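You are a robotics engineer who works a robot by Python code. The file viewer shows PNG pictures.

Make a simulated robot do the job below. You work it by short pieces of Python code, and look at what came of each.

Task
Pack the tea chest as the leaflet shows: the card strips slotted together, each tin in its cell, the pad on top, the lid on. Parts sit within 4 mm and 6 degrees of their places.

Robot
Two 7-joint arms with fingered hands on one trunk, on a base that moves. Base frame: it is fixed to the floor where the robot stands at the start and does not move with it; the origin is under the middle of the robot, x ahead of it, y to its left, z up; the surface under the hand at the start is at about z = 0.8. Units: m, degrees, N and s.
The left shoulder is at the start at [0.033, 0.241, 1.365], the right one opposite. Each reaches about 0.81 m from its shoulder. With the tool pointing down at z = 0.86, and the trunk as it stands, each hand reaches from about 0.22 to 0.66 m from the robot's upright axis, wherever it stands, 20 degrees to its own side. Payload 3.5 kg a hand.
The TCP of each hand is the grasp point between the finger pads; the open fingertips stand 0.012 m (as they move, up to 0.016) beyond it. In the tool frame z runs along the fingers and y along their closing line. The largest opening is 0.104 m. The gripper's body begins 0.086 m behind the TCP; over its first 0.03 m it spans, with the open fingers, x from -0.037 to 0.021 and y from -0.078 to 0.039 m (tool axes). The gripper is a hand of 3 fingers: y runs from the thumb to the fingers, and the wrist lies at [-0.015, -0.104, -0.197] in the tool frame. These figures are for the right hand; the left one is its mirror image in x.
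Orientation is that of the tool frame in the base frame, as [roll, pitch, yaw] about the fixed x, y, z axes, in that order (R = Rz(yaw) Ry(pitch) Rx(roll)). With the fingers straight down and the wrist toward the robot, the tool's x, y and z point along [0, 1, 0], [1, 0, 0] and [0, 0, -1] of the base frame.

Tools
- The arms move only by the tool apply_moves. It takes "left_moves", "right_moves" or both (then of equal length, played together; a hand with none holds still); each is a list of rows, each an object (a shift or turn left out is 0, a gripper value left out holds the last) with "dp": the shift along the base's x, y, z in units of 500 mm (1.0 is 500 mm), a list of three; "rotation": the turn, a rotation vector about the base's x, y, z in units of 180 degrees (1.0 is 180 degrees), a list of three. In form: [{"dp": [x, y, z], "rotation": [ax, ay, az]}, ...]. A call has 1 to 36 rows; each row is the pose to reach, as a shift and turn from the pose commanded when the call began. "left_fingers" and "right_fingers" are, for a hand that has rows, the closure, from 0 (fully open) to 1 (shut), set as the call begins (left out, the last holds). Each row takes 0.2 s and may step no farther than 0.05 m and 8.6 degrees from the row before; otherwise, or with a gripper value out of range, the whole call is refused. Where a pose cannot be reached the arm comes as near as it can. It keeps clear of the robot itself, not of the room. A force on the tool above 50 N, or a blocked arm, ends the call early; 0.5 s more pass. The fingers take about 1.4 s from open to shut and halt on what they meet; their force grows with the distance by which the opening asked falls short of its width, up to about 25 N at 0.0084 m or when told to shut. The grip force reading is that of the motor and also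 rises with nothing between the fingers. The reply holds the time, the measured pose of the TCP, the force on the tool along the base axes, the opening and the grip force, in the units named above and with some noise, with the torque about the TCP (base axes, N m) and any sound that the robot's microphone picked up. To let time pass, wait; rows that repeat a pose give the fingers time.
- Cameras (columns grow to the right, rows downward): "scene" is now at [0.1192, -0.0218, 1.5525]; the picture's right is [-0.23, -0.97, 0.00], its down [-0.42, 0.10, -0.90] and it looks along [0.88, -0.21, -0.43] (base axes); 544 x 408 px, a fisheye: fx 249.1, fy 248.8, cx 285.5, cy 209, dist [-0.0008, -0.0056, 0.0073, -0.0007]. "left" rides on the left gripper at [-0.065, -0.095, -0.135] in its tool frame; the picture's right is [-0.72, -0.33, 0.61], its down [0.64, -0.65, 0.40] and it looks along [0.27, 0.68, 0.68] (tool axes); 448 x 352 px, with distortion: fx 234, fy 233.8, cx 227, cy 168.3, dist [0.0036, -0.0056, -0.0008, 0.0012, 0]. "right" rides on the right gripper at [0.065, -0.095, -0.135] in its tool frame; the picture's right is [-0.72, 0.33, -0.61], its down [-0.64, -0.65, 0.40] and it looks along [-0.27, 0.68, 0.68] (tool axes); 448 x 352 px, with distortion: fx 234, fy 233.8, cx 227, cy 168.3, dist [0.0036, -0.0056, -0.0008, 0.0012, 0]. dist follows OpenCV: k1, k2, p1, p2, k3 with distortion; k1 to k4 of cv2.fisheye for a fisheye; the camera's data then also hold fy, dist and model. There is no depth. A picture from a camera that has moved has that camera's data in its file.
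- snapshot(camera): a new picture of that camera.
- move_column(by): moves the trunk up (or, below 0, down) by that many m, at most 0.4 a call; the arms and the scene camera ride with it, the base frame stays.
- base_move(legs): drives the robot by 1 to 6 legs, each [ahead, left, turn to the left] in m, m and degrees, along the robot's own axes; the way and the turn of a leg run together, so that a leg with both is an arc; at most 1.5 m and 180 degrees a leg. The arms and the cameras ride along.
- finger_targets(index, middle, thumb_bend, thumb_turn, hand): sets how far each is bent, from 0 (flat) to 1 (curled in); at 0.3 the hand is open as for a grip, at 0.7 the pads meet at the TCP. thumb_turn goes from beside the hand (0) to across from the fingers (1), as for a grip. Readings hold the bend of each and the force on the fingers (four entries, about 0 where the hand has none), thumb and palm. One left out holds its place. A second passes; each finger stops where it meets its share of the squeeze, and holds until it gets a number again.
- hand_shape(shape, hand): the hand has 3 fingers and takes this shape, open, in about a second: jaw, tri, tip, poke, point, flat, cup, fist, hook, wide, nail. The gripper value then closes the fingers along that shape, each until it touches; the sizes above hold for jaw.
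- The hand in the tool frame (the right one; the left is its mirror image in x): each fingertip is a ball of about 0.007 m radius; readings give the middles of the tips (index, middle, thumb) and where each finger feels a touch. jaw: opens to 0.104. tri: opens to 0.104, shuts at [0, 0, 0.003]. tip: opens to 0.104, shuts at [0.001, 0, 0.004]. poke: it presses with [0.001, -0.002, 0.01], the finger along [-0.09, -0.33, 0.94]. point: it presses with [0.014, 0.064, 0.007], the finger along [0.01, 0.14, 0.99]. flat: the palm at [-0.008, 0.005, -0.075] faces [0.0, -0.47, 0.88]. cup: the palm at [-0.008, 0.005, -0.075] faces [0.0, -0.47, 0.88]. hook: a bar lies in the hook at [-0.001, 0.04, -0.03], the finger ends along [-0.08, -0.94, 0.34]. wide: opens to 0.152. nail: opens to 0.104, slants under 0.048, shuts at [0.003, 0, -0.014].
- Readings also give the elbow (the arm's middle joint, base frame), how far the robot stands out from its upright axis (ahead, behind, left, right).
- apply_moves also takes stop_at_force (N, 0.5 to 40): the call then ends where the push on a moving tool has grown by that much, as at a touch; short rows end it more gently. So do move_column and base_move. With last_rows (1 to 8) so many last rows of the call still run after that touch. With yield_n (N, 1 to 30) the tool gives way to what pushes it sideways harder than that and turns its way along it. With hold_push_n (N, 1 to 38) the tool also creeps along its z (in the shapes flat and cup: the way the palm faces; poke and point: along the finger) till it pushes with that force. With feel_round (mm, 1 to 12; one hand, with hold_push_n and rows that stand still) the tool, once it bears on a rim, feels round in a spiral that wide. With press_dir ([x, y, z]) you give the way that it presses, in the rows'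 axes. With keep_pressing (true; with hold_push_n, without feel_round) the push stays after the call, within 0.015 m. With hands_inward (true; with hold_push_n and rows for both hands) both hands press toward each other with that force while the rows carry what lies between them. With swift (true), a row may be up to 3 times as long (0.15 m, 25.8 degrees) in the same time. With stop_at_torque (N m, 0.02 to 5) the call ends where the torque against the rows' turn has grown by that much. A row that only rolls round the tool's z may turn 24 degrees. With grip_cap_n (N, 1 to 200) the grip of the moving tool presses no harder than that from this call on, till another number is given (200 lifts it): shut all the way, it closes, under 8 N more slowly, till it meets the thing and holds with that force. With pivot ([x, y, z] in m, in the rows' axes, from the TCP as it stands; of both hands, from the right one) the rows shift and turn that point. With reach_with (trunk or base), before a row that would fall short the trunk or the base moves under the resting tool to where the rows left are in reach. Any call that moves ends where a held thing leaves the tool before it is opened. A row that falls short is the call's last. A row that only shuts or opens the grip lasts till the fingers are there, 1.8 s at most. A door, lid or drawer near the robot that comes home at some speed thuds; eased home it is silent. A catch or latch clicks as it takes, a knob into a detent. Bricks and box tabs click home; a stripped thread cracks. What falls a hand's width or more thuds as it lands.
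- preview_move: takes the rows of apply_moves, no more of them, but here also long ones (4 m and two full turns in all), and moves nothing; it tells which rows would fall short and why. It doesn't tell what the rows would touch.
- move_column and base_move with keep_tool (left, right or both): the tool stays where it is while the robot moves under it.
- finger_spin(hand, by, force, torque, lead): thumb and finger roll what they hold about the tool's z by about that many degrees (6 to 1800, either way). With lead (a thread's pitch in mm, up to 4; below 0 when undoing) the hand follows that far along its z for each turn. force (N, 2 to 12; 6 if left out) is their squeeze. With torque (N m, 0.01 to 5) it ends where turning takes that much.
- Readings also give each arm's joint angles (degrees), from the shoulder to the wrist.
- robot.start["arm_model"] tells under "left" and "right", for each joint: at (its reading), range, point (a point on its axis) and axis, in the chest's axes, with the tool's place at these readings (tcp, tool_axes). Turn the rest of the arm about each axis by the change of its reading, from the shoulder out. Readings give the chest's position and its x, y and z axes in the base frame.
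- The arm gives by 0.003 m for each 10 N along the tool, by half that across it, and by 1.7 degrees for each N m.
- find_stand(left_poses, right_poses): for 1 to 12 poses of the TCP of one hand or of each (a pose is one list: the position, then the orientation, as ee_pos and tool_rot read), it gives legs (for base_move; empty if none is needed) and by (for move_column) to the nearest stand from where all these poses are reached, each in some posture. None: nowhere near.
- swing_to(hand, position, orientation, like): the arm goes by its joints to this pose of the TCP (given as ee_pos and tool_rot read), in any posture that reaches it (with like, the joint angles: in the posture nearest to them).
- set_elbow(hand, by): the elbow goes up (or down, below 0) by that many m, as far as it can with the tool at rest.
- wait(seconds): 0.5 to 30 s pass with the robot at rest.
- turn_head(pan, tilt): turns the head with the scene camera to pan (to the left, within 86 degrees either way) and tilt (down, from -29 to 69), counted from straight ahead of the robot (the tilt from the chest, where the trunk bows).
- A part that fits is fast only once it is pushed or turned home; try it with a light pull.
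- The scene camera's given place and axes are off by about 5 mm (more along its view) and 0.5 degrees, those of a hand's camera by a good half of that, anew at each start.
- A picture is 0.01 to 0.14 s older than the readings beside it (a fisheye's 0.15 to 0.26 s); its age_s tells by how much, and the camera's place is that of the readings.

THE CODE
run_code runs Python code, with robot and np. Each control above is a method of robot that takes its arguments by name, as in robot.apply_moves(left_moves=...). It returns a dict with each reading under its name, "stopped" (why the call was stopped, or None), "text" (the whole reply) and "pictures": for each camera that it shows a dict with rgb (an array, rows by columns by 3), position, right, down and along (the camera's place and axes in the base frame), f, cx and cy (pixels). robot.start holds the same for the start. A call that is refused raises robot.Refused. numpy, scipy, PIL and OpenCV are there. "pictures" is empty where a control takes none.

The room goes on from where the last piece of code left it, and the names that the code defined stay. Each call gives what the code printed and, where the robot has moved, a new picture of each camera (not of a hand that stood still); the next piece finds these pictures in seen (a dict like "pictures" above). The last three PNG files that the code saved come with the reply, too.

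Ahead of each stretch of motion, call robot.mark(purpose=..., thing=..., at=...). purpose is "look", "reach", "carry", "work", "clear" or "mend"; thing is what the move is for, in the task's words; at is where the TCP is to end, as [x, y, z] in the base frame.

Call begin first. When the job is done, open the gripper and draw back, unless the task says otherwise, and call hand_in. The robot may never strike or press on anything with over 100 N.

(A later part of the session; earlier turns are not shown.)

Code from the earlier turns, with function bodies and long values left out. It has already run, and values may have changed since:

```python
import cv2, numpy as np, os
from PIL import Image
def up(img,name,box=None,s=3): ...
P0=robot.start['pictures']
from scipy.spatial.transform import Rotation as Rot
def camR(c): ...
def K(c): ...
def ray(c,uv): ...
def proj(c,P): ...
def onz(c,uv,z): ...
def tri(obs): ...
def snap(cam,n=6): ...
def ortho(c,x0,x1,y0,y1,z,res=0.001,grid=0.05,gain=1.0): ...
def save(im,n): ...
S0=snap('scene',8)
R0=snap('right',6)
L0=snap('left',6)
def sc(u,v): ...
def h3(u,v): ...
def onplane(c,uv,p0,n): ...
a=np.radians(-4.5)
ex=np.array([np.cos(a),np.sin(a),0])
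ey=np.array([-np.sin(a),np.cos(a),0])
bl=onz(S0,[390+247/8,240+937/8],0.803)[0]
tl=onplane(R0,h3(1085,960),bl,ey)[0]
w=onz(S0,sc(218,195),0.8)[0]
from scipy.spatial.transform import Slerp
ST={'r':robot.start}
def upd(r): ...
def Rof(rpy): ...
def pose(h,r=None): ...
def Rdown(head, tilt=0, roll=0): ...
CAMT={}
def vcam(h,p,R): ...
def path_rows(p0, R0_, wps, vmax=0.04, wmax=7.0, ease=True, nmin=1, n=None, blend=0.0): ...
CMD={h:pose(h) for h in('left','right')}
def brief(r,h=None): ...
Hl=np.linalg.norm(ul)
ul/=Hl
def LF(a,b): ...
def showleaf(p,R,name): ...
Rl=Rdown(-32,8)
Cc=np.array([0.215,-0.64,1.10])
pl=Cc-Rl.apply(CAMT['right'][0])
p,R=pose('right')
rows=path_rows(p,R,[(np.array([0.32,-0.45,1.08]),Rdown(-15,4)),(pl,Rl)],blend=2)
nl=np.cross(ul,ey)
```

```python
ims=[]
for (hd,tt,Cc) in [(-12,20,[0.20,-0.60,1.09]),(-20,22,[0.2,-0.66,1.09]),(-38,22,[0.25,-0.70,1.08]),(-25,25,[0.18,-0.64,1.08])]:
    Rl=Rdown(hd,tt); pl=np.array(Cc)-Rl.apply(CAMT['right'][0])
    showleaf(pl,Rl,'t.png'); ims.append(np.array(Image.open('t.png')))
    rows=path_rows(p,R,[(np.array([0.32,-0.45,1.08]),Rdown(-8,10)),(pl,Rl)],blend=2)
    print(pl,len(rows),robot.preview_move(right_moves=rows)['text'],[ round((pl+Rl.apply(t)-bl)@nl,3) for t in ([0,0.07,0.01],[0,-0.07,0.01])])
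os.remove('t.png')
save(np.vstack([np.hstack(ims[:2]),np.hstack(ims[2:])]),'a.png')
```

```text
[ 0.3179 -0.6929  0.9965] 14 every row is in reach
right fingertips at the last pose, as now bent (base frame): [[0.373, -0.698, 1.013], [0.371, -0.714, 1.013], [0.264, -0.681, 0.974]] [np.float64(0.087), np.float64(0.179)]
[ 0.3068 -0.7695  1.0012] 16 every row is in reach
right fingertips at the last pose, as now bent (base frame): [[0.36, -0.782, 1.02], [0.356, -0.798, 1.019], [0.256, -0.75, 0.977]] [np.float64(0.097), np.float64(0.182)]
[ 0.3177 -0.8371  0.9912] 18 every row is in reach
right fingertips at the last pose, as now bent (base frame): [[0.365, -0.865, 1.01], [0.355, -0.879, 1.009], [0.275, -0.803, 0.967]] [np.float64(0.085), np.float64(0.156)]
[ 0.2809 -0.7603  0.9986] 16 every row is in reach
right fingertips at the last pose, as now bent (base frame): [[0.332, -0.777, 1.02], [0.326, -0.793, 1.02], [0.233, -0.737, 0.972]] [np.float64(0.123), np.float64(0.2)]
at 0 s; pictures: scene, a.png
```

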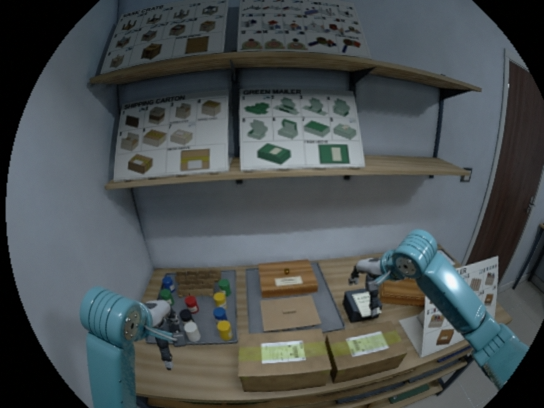

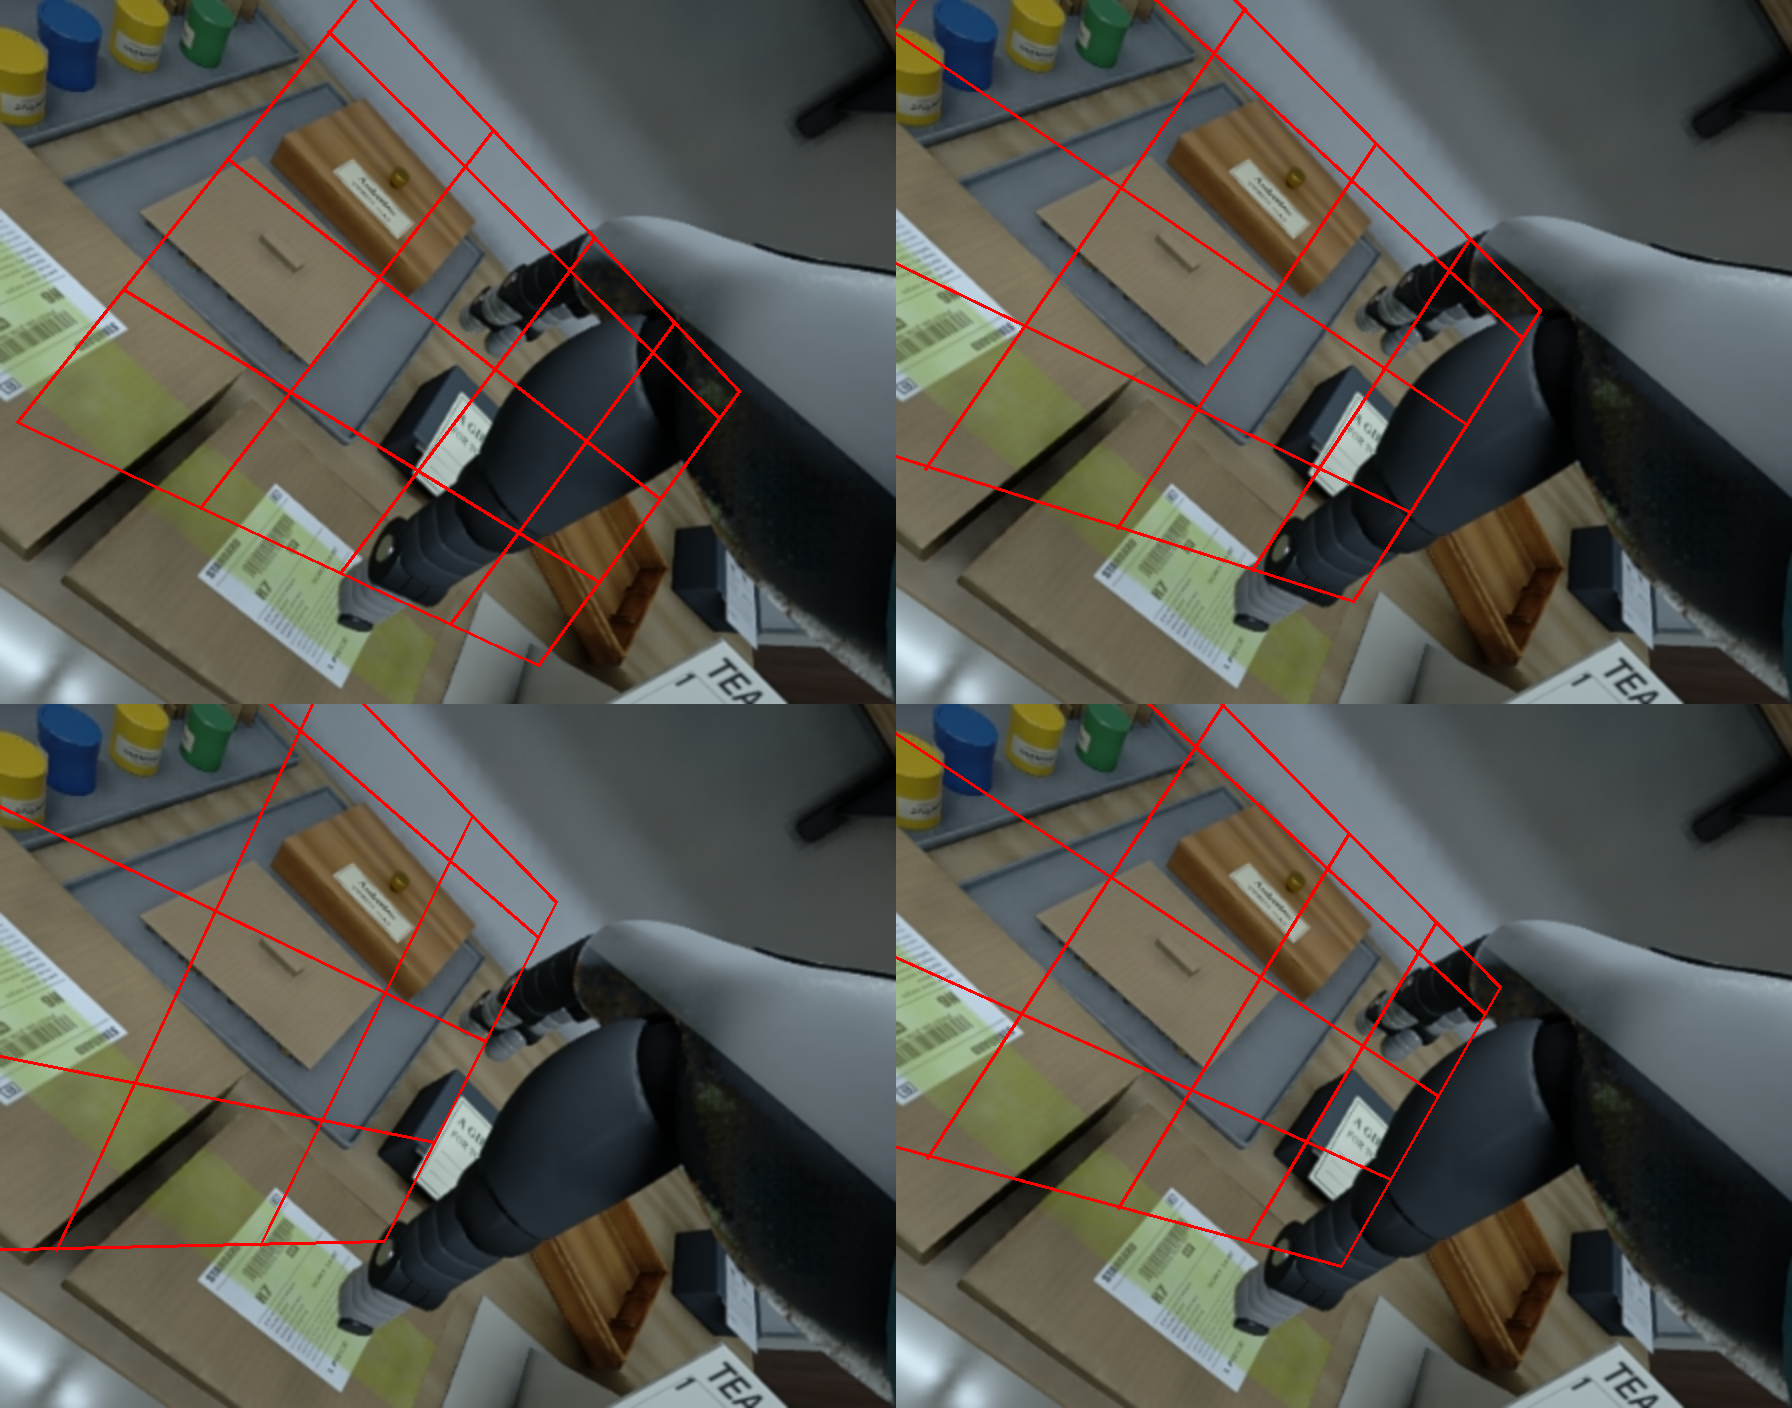

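```python
def go(h,wps,fingers=None,vmax=0.04,wmax=7.0,blend=1.5,n=None,ease=True,extra=0,**kw):
    p,R=CMD[h]
    rows=path_rows(p,R,wps,vmax,wmax,ease=ease,blend=blend if len(wps)>1 else 0,n=n)
    rows+= [rows[-1]]*extra
    a={h+'_moves':rows}
    if fingers is not None: a[h+'_fingers']=fingers
    r=upd(robot.apply_moves(**a,**kw))
    pm,Rm=pose(h)
    if r['stopped'] or np.linalg.norm(pm-wps[-1][0])>0.004: 
        CMD[h]=(pm,Rm); print('NOTE:',r['text'][:400])
    else: CMD[h]=(np.array(wps[-1][0],float),wps[-1][1])
    return r
Rl=Rdown(-12,20); pl=np.array([0.215,-0.62,1.085])-Rl.apply(CAMT['right'][0])
robot.mark(purpose='look',thing='leaflet',at=pl.tolist())
r=upd(robot.turn_head(pan=-35,tilt=45))
r=go('right',[(np.array([0.33,-0.47,1.07]),Rdown(-6,10)),(pl,Rl)],blend=3)
print(r['text'])
R1=snap('right',8); S1=snap('scene',8)
def leafimg(c,a0=-0.05,a1=1.05,b0=-0.05,b1=1.05,res=0.0003,gain=1.0):
    A,B=np.meshgrid(np.arange(a0,a1,res/0.42),np.arange(b1,b0,-res/Hl))
    P=bl-np.outer(A.ravel()*0.42,ey)+np.outer(B.ravel()*Hl,ul)
    uv=np.nan_to_num(proj(c,P),nan=-10).astype(np.float32)
    im=cv2.remap(c['flt'],uv[:,0].reshape(A.shape),uv[:,1].reshape(A.shape),cv2.INTER_LANCZOS4)
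    return np.clip(im*gain,0,255).astype(np.uint8)
save(leafimg(R1),'a.png')
```

```text
time_s: 4.8
left_ee_pos: [0.4262, 0.1481, 1.1264]
left_tool_rot: [180.0, 0.1, 90.0]
left_ft_force: [0.7, -0.3, -0.6]
left_torque: [0.0, -0.01, 0.01]
left_grip_width: 0.1037
left_finger_force: 0.0
left_shape: jaw
left_bend: [0.3, 0.3, 0.3, 0.97]
left_finger forces: [0.1, 0.0, 0.0, 0.0, 0.0, 0.0]
left_fingertips: [[-0.0063, 0.0579, 0.0033], [0.0109, 0.0586, 0.004], [-0.0007, -0.0588, 0.0024]]
left_joint angles: [25.9, 5.0, -20.2, 128.7, 0.1, -114.7, 20.8]
left_elbow: [0.1777, 0.2595, 1.1019]
right_ee_pos: [0.334, -0.7132, 0.992]
right_tool_rot: [160.1, -0.1, 78.0]
right_ft_force: [-0.6, 0.4, 0.6]
right_torque: [-0.03, 0.01, 0.01]
right_grip_width: 0.1036
right_finger_force: 0.1
right_shape: jaw
right_bend: [0.3, 0.3, 0.3, 0.97]
right_finger forces: [0.0, 0.1, 0.0, 0.0, 0.1, 0.1]
right_fingertips: [[0.0066, 0.0576, 0.0029], [-0.0113, 0.0584, 0.0038], [0.0001, -0.0585, 0.0015]]
right_joint angles: [-18.3, 49.4, 39.8, 63.9, 95.1, -41.4, -55.9]
right_elbow: [-0.0084, -0.4827, 1.1889]
right joints allow a turn about the tool's z of: [10.0, -40.0]
trunk travel left (down, up): [-0.46, 0.295]
robot x, y, heading: [0.0025, -0.003, -0.2]
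stands out: [0.503, 0.24, 0.319, 0.751]
chest position: [0.0118, 0.0011, 1.3668]
chest axes: [[0.9994, 0.0, -0.0349], [0.0, 1.0, 0.0], [0.0349, 0.0, 0.9994]]
head pan, tilt: [-34.9, 44.9]
at 5 s; pictures: scene, right, a.png
```

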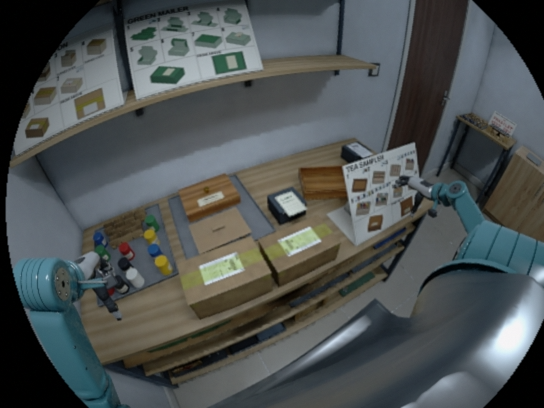

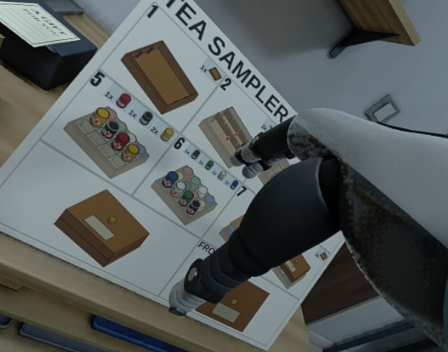

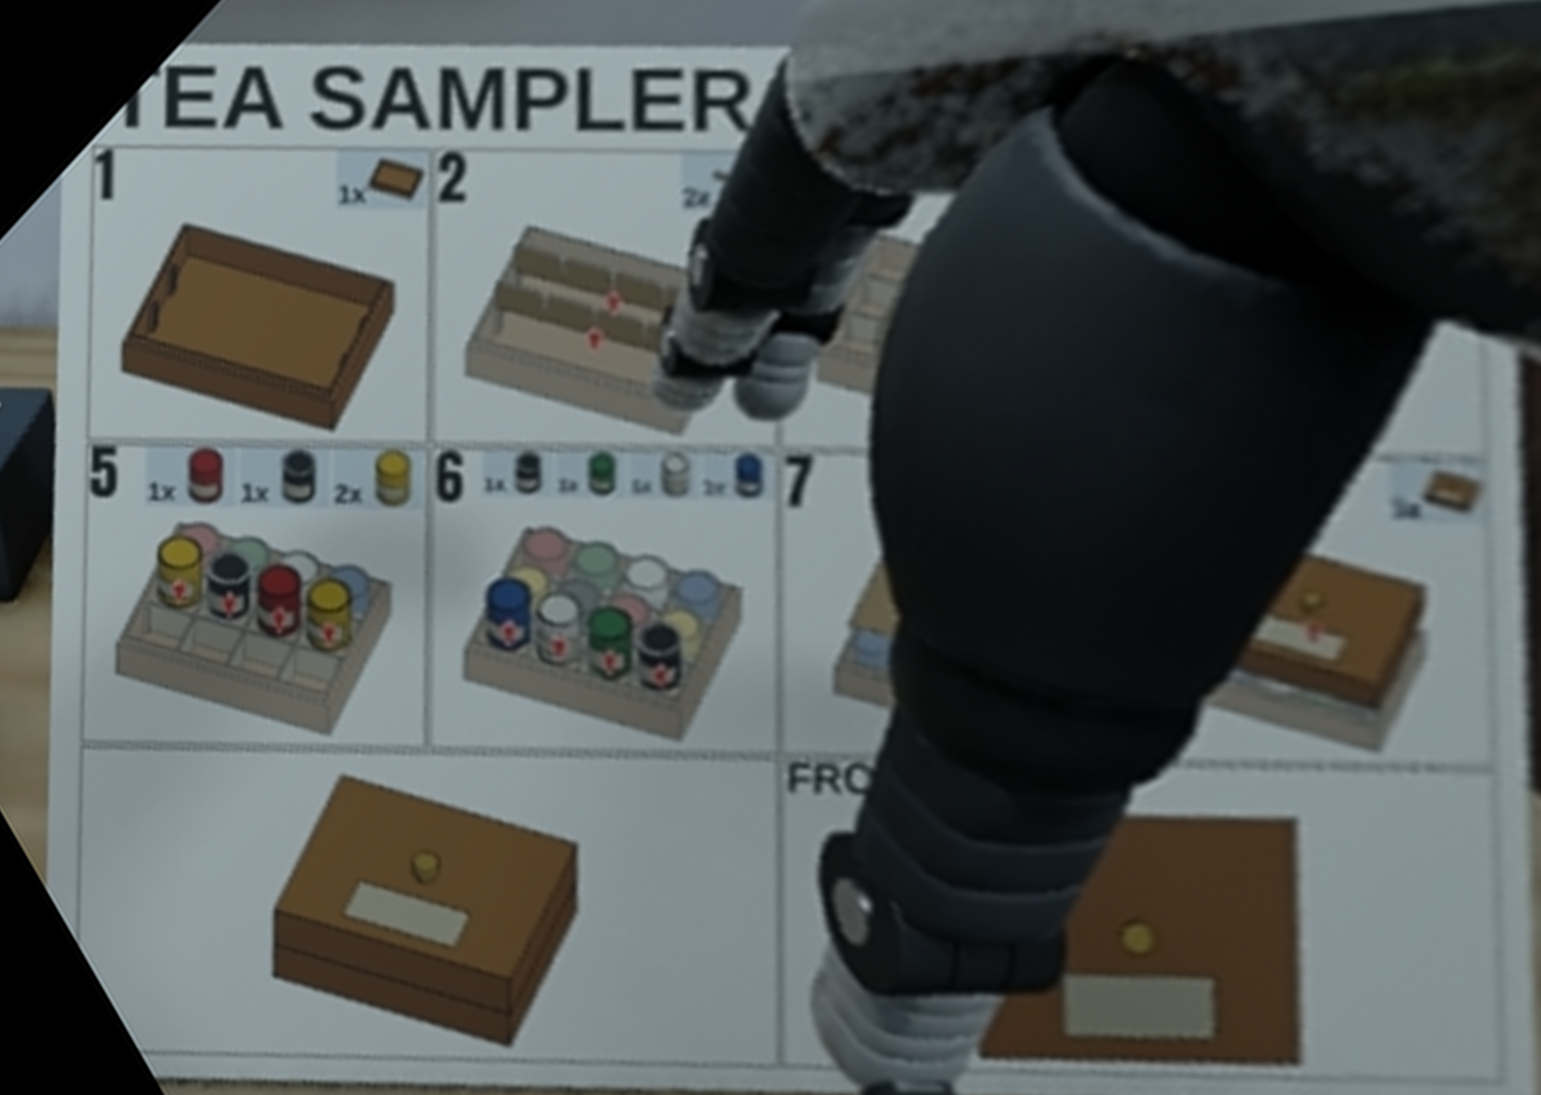

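```python
Rl=Rdown(-34,20); pl=np.array([0.255,-0.715,1.08])-Rl.apply(CAMT['right'][0])
p,R=CMD['right']
t=robot.preview_move(right_moves=path_rows(p,R,[(pl,Rl)]))['text']; print(t,[ round((pl+Rl.apply(t)-bl)@nl,3) for t in ([0,0.07,0.01],[0,-0.07,0.01])])
if t.startswith('every'):
    robot.mark(purpose='look',thing='leaflet',at=pl.tolist())
    r=go('right',[(pl,Rl)]); brief(r,'right')
    R2=snap('right',10); S2=snap('scene',8)
    save(leafimg(R2,0.2,1.05,-0.05,1.05,0.00025,1.2),'a.png')
    save(leafimg(R1,0,0.55,0.28,0.66,0.00013,1.4),'b.png')
```

```text
right hand would fall short: row 5, 6 (row 5: the arm is stretched; short by 0.006 m and 1.0 degrees; the last pose is in reach with the trunk moved by -0.05 m; with reach_with the robot looks for a place from which the rows are in reach)
right fingertips at the last pose, as now bent (base frame): [[0.379, -0.87, 1.003], [0.37, -0.885, 1.003], [0.284, -0.814, 0.964]] [np.float64(0.069), np.float64(0.147)]
at 5 s; pictures: scene
```

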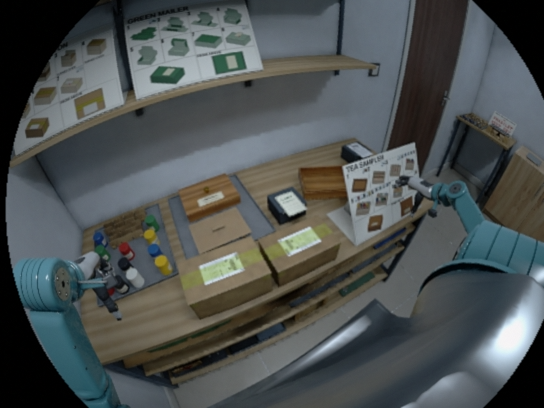

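```python
Rl=Rdown(-35,20); pl=np.array([0.25,-0.695,1.09])-Rl.apply(CAMT['right'][0])
p,R=CMD['right']
t=robot.preview_move(right_moves=path_rows(p,R,[(pl,Rl)]))['text']; print(t,[ round((pl+Rl.apply(t)-bl)@nl,3) for t in ([0,0.07,0.01],[0,-0.07,0.01])])
if t.startswith('every'):
    robot.mark(purpose='look',thing='leaflet',at=pl.tolist())
    r=go('right',[(pl,Rl)]); brief(r,'right')
    R2=snap('right',10); S2=snap('scene',8)
    save(leafimg(R2,0.2,1.05,-0.05,1.05,0.00025,1.2),'a.png')
    save(leafimg(R1,0,0.55,0.28,0.66,0.00013,1.4),'b.png')
```

```text
every row is in reach
right fingertips at the last pose, as now bent (base frame): [[0.371, -0.853, 1.013], [0.362, -0.867, 1.013], [0.277, -0.794, 0.974]] [np.float64(0.082), np.float64(0.159)]
right p [0.3225, -0.8249, 0.9965] rot [160.2, -0.2, 55.2] F [0.7, 0.6, -0.3] T [0.02, -0.01, 0.02] w 0.1036 gf 0.0 elb [0.0522, -0.5015, 1.2134] q [0.4, 57.2, 31.1, 37.8, 87.6, -31.4, -48.1]
t 6.3 base [0.0025, -0.003, -0.2] chest [0.012, 0.001, 1.3668] stopped None
at 6 s; pictures: scene, right, a.png, b.png
```

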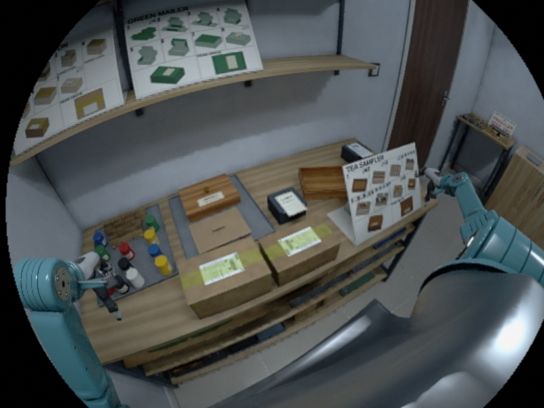

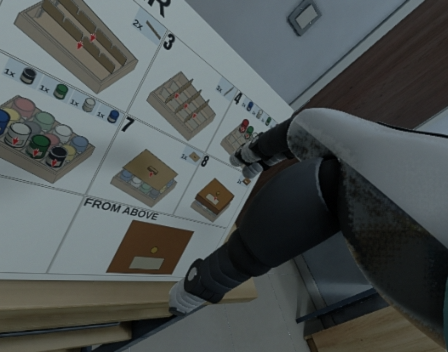

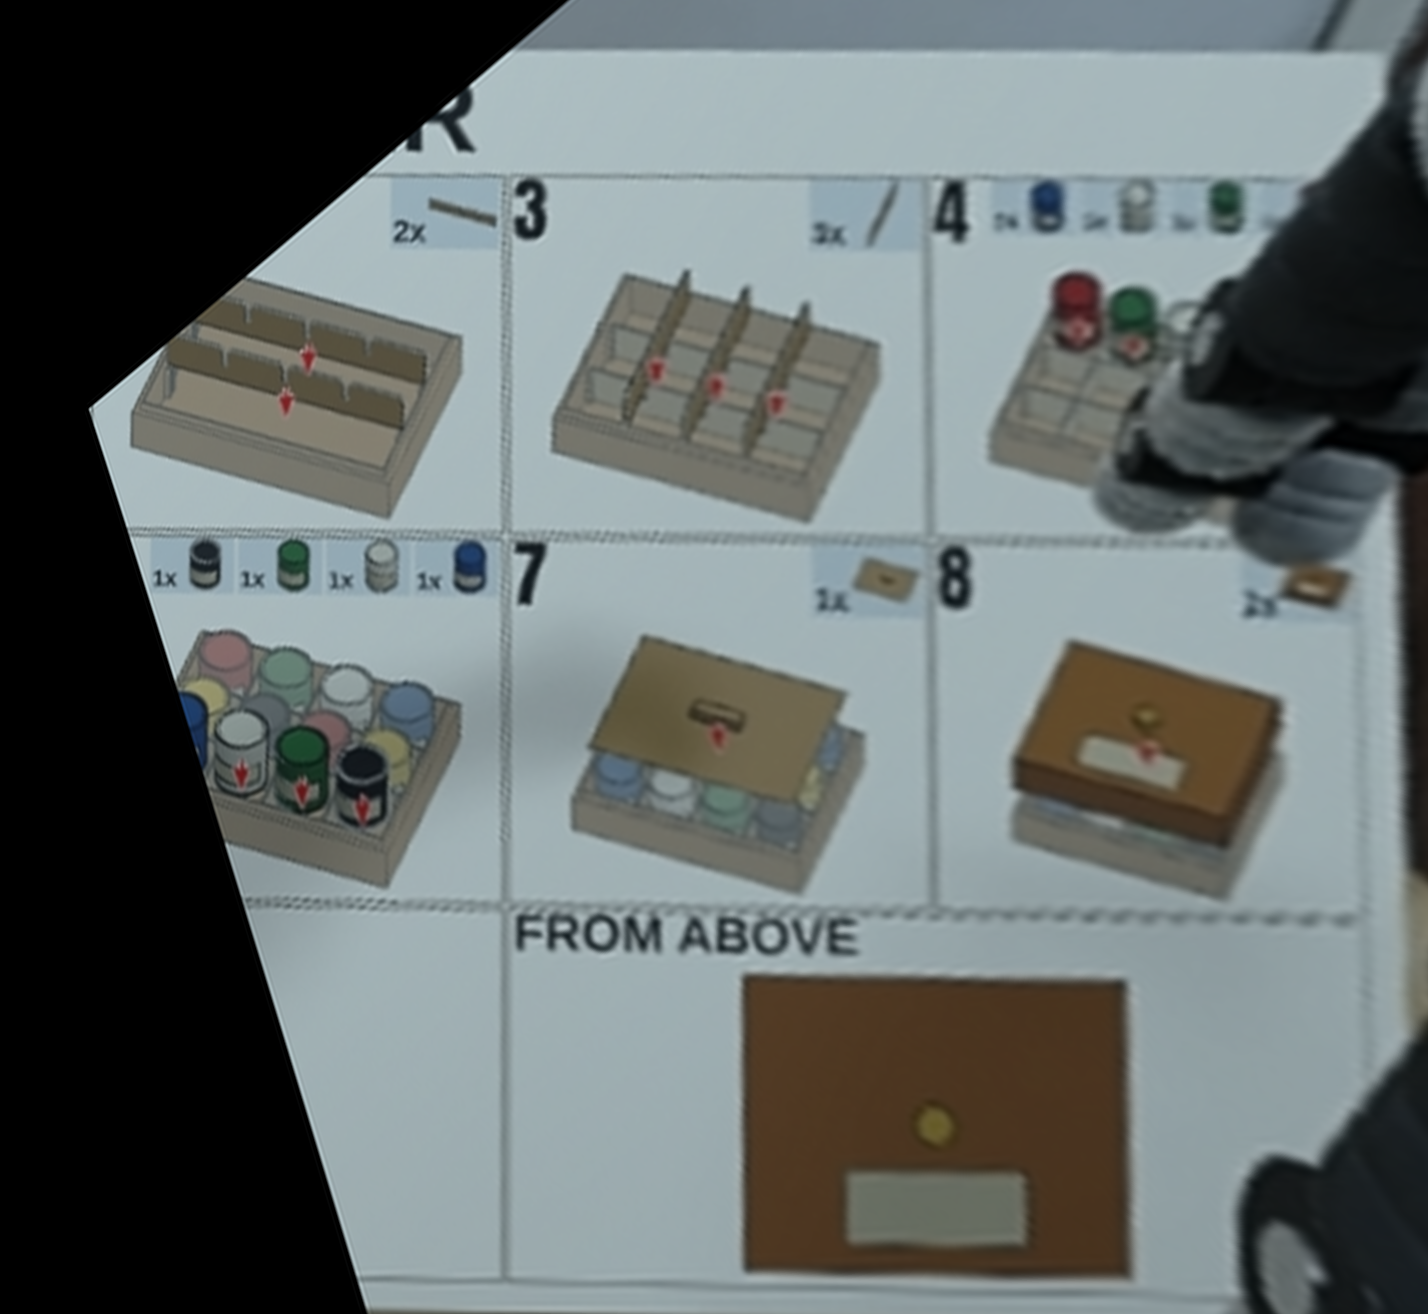

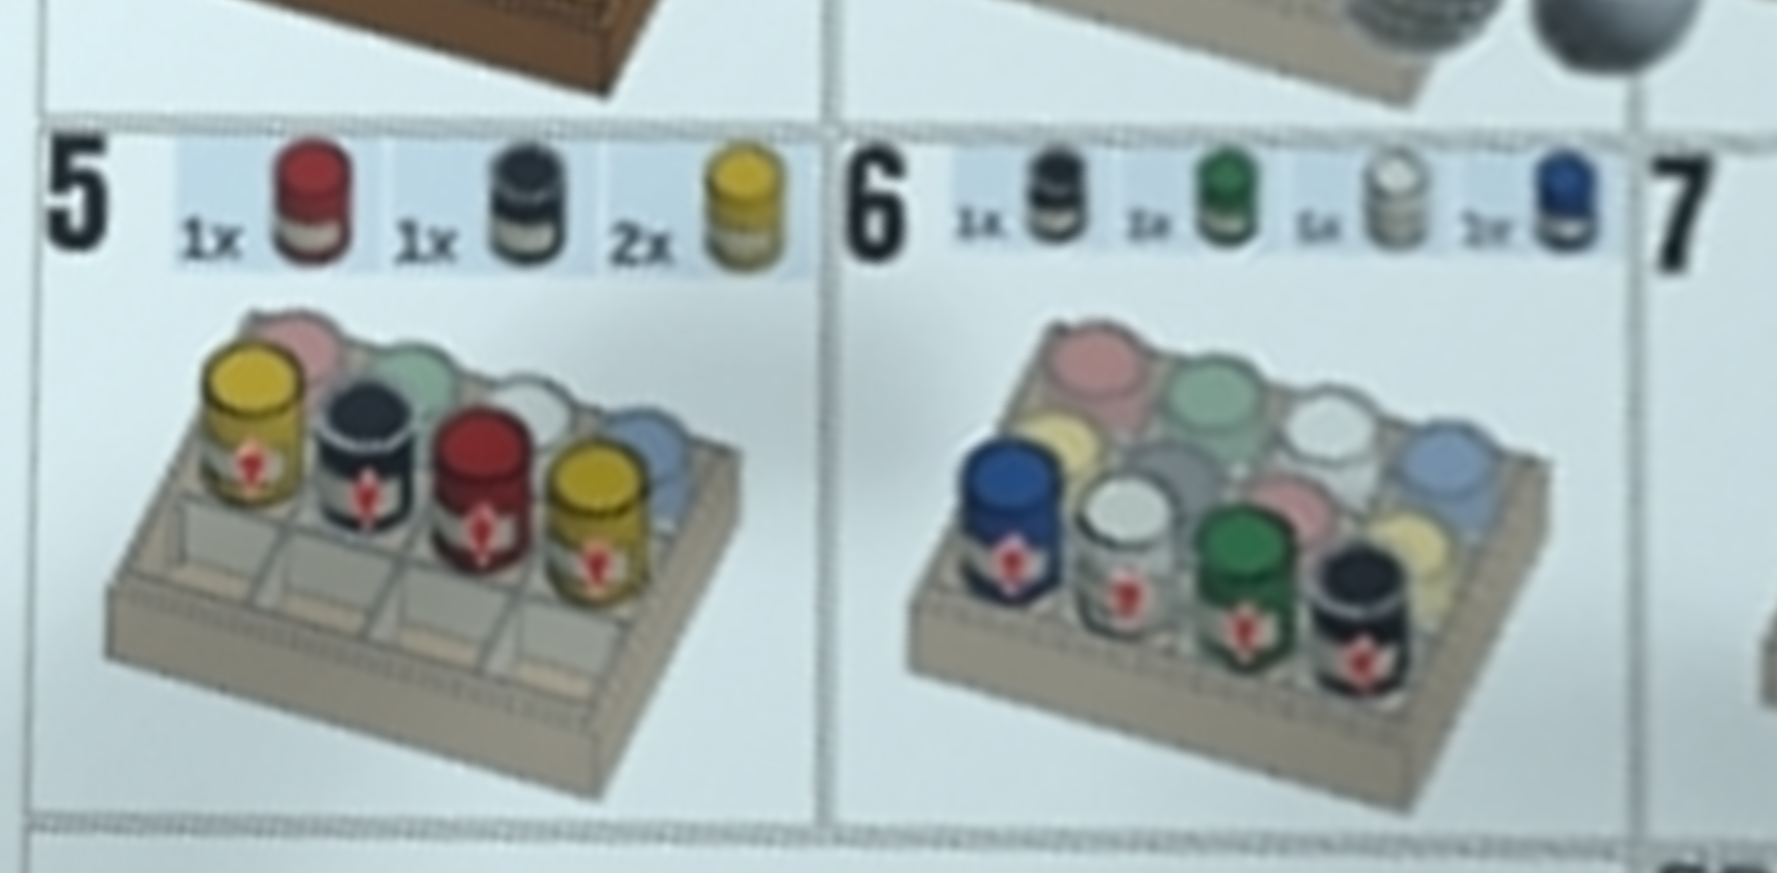

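```python
Sm=dict(S2); Sm['flt']=(S1['flt']+S2['flt'])/2
def crop(c,box,s=8,gain=1.3,name=None,ticks=10):
    im=c.get('flt',c['rgb']).astype(np.float32)
    x0,y0,x1,y1=box
    im=cv2.resize(im[y0:y1,x0:x1],None,fx=s,fy=s,interpolation=cv2.INTER_LANCZOS4)
    im=np.clip(im*gain,0,255).astype(np.uint8)
    if ticks:
        for x in range((x0//ticks+1)*ticks,x1,ticks):
            X=int((x-x0+0.5)*s); cv2.line(im,(X,0),(X,6),(255,255,0),1); cv2.putText(im,str(x),(X-12,18),0,0.4,(255,255,0),1)
        for y in range((y0//ticks+1)*ticks,y1,ticks):
            Y=int((y-y0+0.5)*s); cv2.line(im,(0,Y),(6,Y),(255,255,0),1); cv2.putText(im,str(y),(8,Y+4),0,0.4,(255,255,0),1)
    if name: save(im,name)
    return im
crop(S2,(260,130,430,260),8,1.4,'a.png')
crop(R0,(230,220,380,352),8,1.6,'b.png')
save(leafimg(R1,0,0.3,0.58,0.92,0.0001,1.5),'c.png')
```

```text
at 6 s; pictures: a.png, b.png, c.png
```

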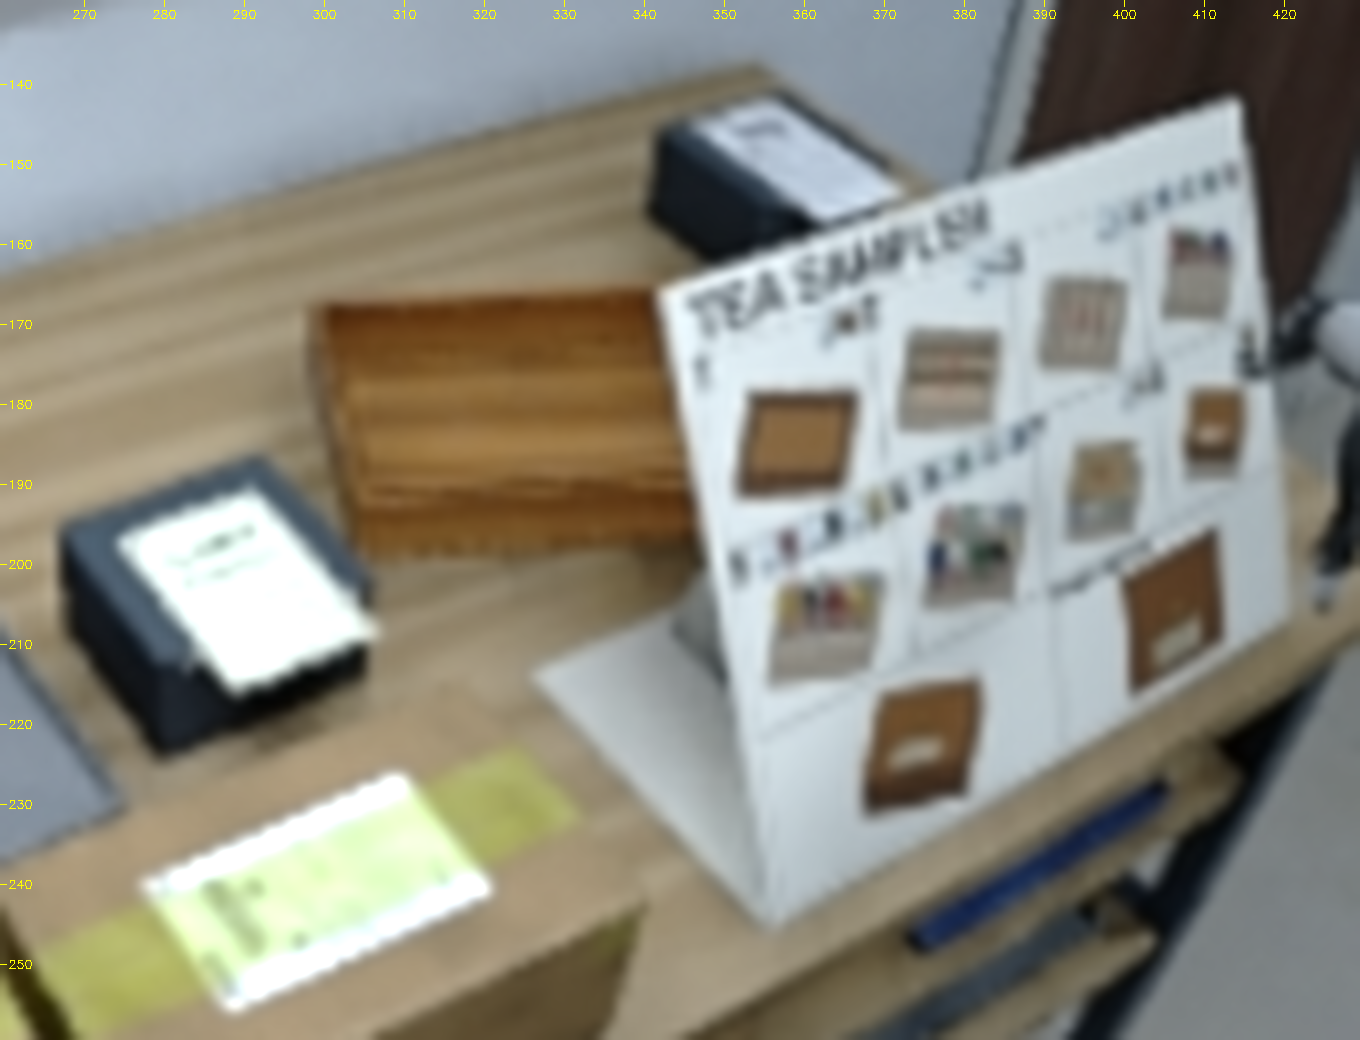

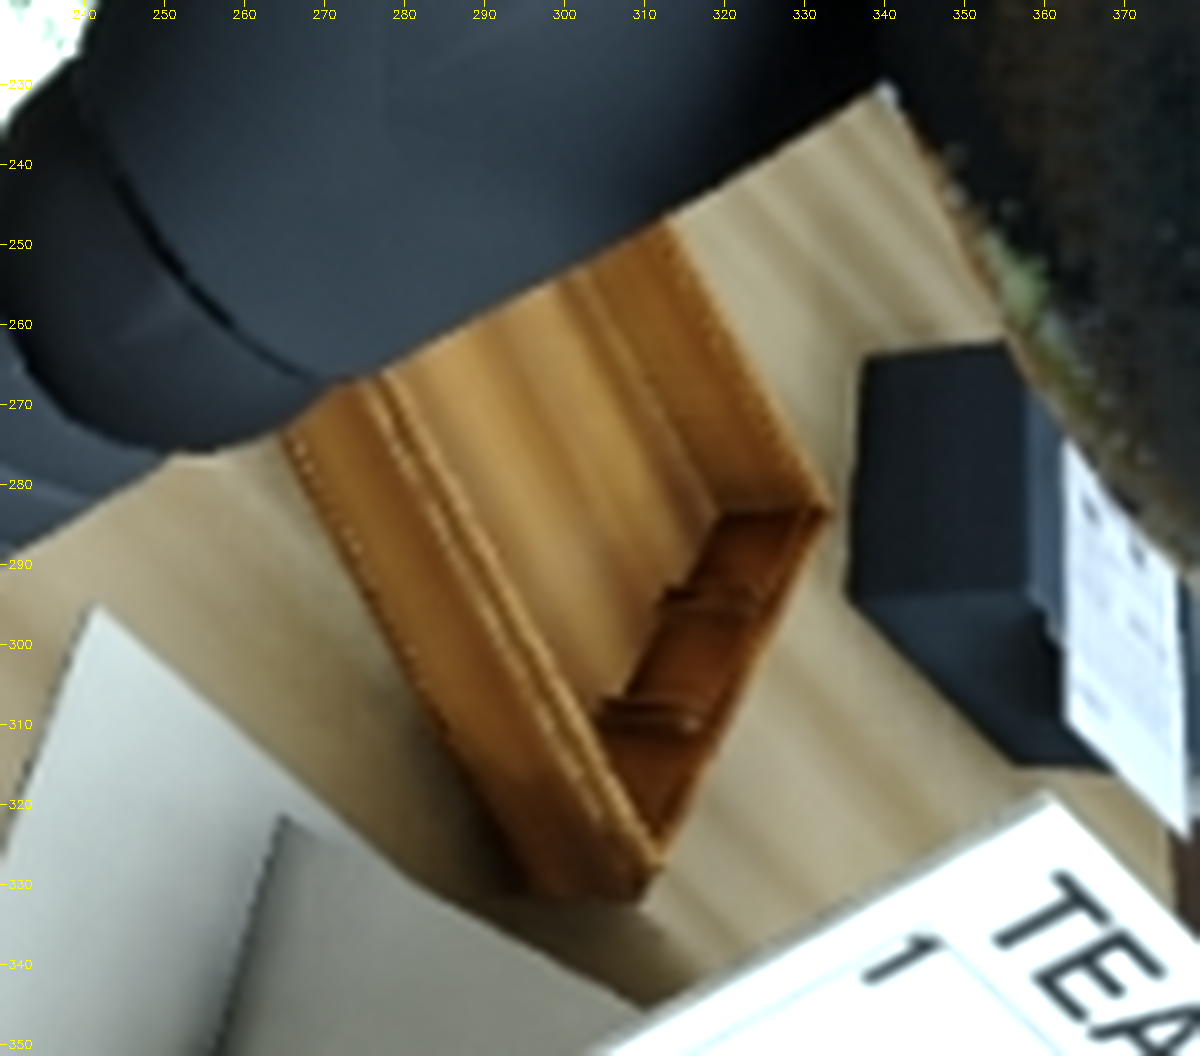

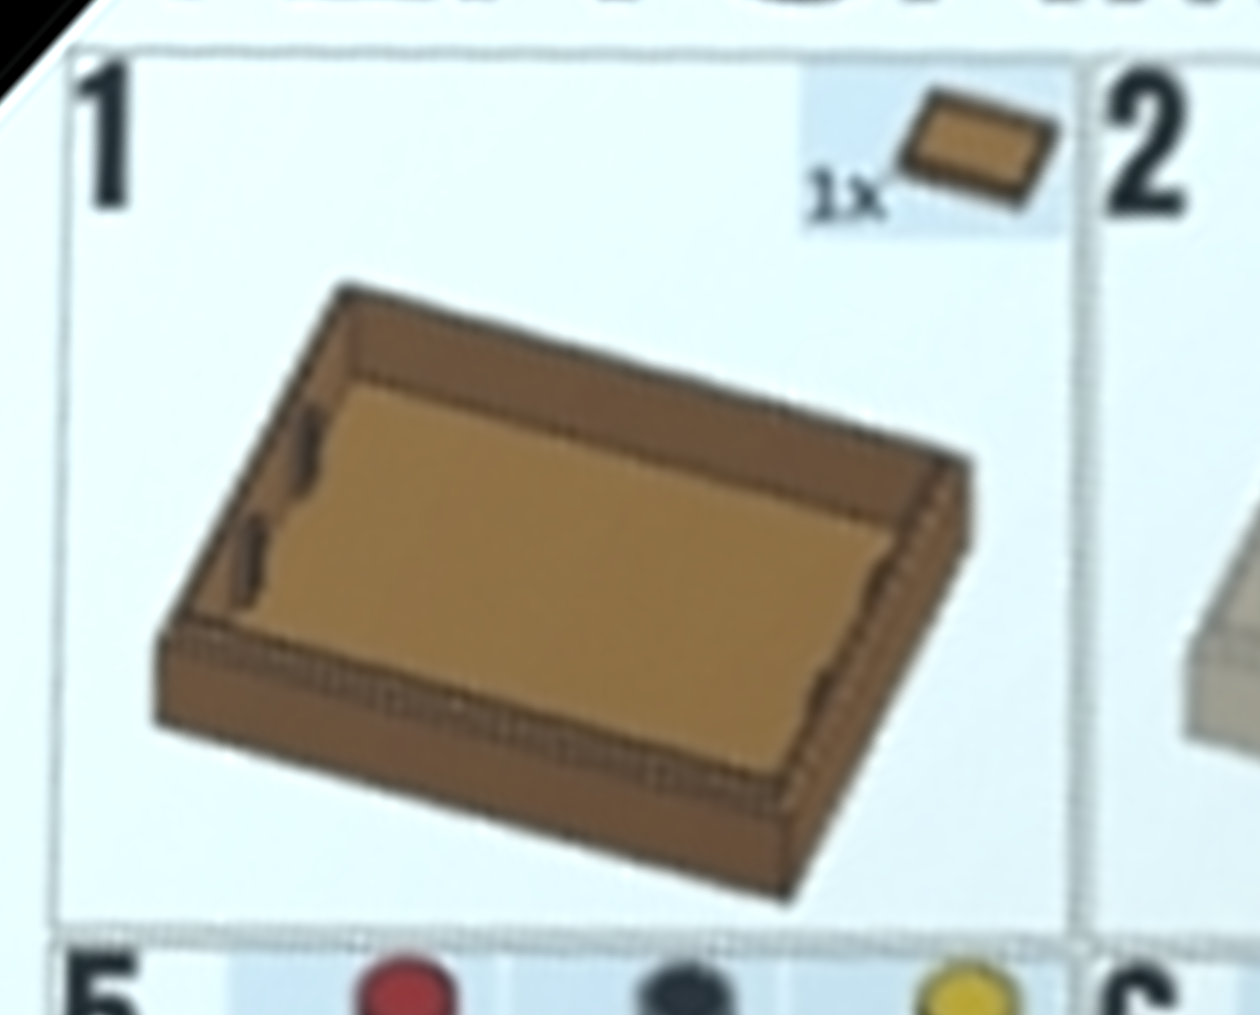

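```python
print('leaflet TL',tri([(S2,np.array([341.3,165.5])),(R0,np.array([360,318.3]))]))
for z in (0.84,0.845,0.85):
    print(z,'BL,FL',onz(S2,[[298,167.3],[302.5,191.5]],z),'BR,FR',onz(R0,[[333,283],[311.5,328.5]],z))
print('FL bottom',onz(S2,[304,199.5],0.8),'FR bottom',onz(R0,[296,331],0.8))
print('giftbox',tri([(S2,np.array([266.5,195])),(R0,h3(683,548))]), onz(S2,[[266.5,195],[291,186],[306,202]],0.87))
save(ortho(S2,0.3,1.15,-1.2,0.5,0.845,0.001,0.1,1.3),'a.png')
crop(S2,(80,195,200,305),9,1.5,'b.png')
crop(L0,(170,60,340,230),7,1.6,'c.png')
```

```text
leaflet TL (array([ 0.5209, -0.5628,  1.0738]), [array([0.1, 0.6]), array([ 1.3, -0.9])])
0.84 BL,FL [[ 0.8511 -0.6479  0.84  ]
 [ 0.7005 -0.5576  0.84  ]] BR,FR [[ 0.734  -0.8565  0.84  ]
 [ 0.5823 -0.7754  0.84  ]]
0.845 BL,FL [[ 0.8456 -0.6435  0.845 ]
 [ 0.6961 -0.5539  0.845 ]] BR,FR [[ 0.7298 -0.8489  0.845 ]
 [ 0.5799 -0.7689  0.845 ]]
0.85 BL,FL [[ 0.84   -0.6391  0.85  ]
 [ 0.6917 -0.5502  0.85  ]] BR,FR [[ 0.7255 -0.8413  0.85  ]
 [ 0.5774 -0.7623  0.85  ]]
FL bottom [[ 0.6909 -0.5607  0.8   ]] FR bottom [[ 0.5726 -0.7706  0.8   ]]
giftbox (array([ 0.709 , -0.3907,  0.8982]), [array([0.3, 0.2]), array([ 0.2, -0.7])]) [[ 0.7385 -0.4059  0.87  ]
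 [ 0.7282 -0.5176  0.87  ]
 [ 0.6177 -0.5086  0.87  ]]
at 6 s; pictures: a.png, b.png, c.png
```

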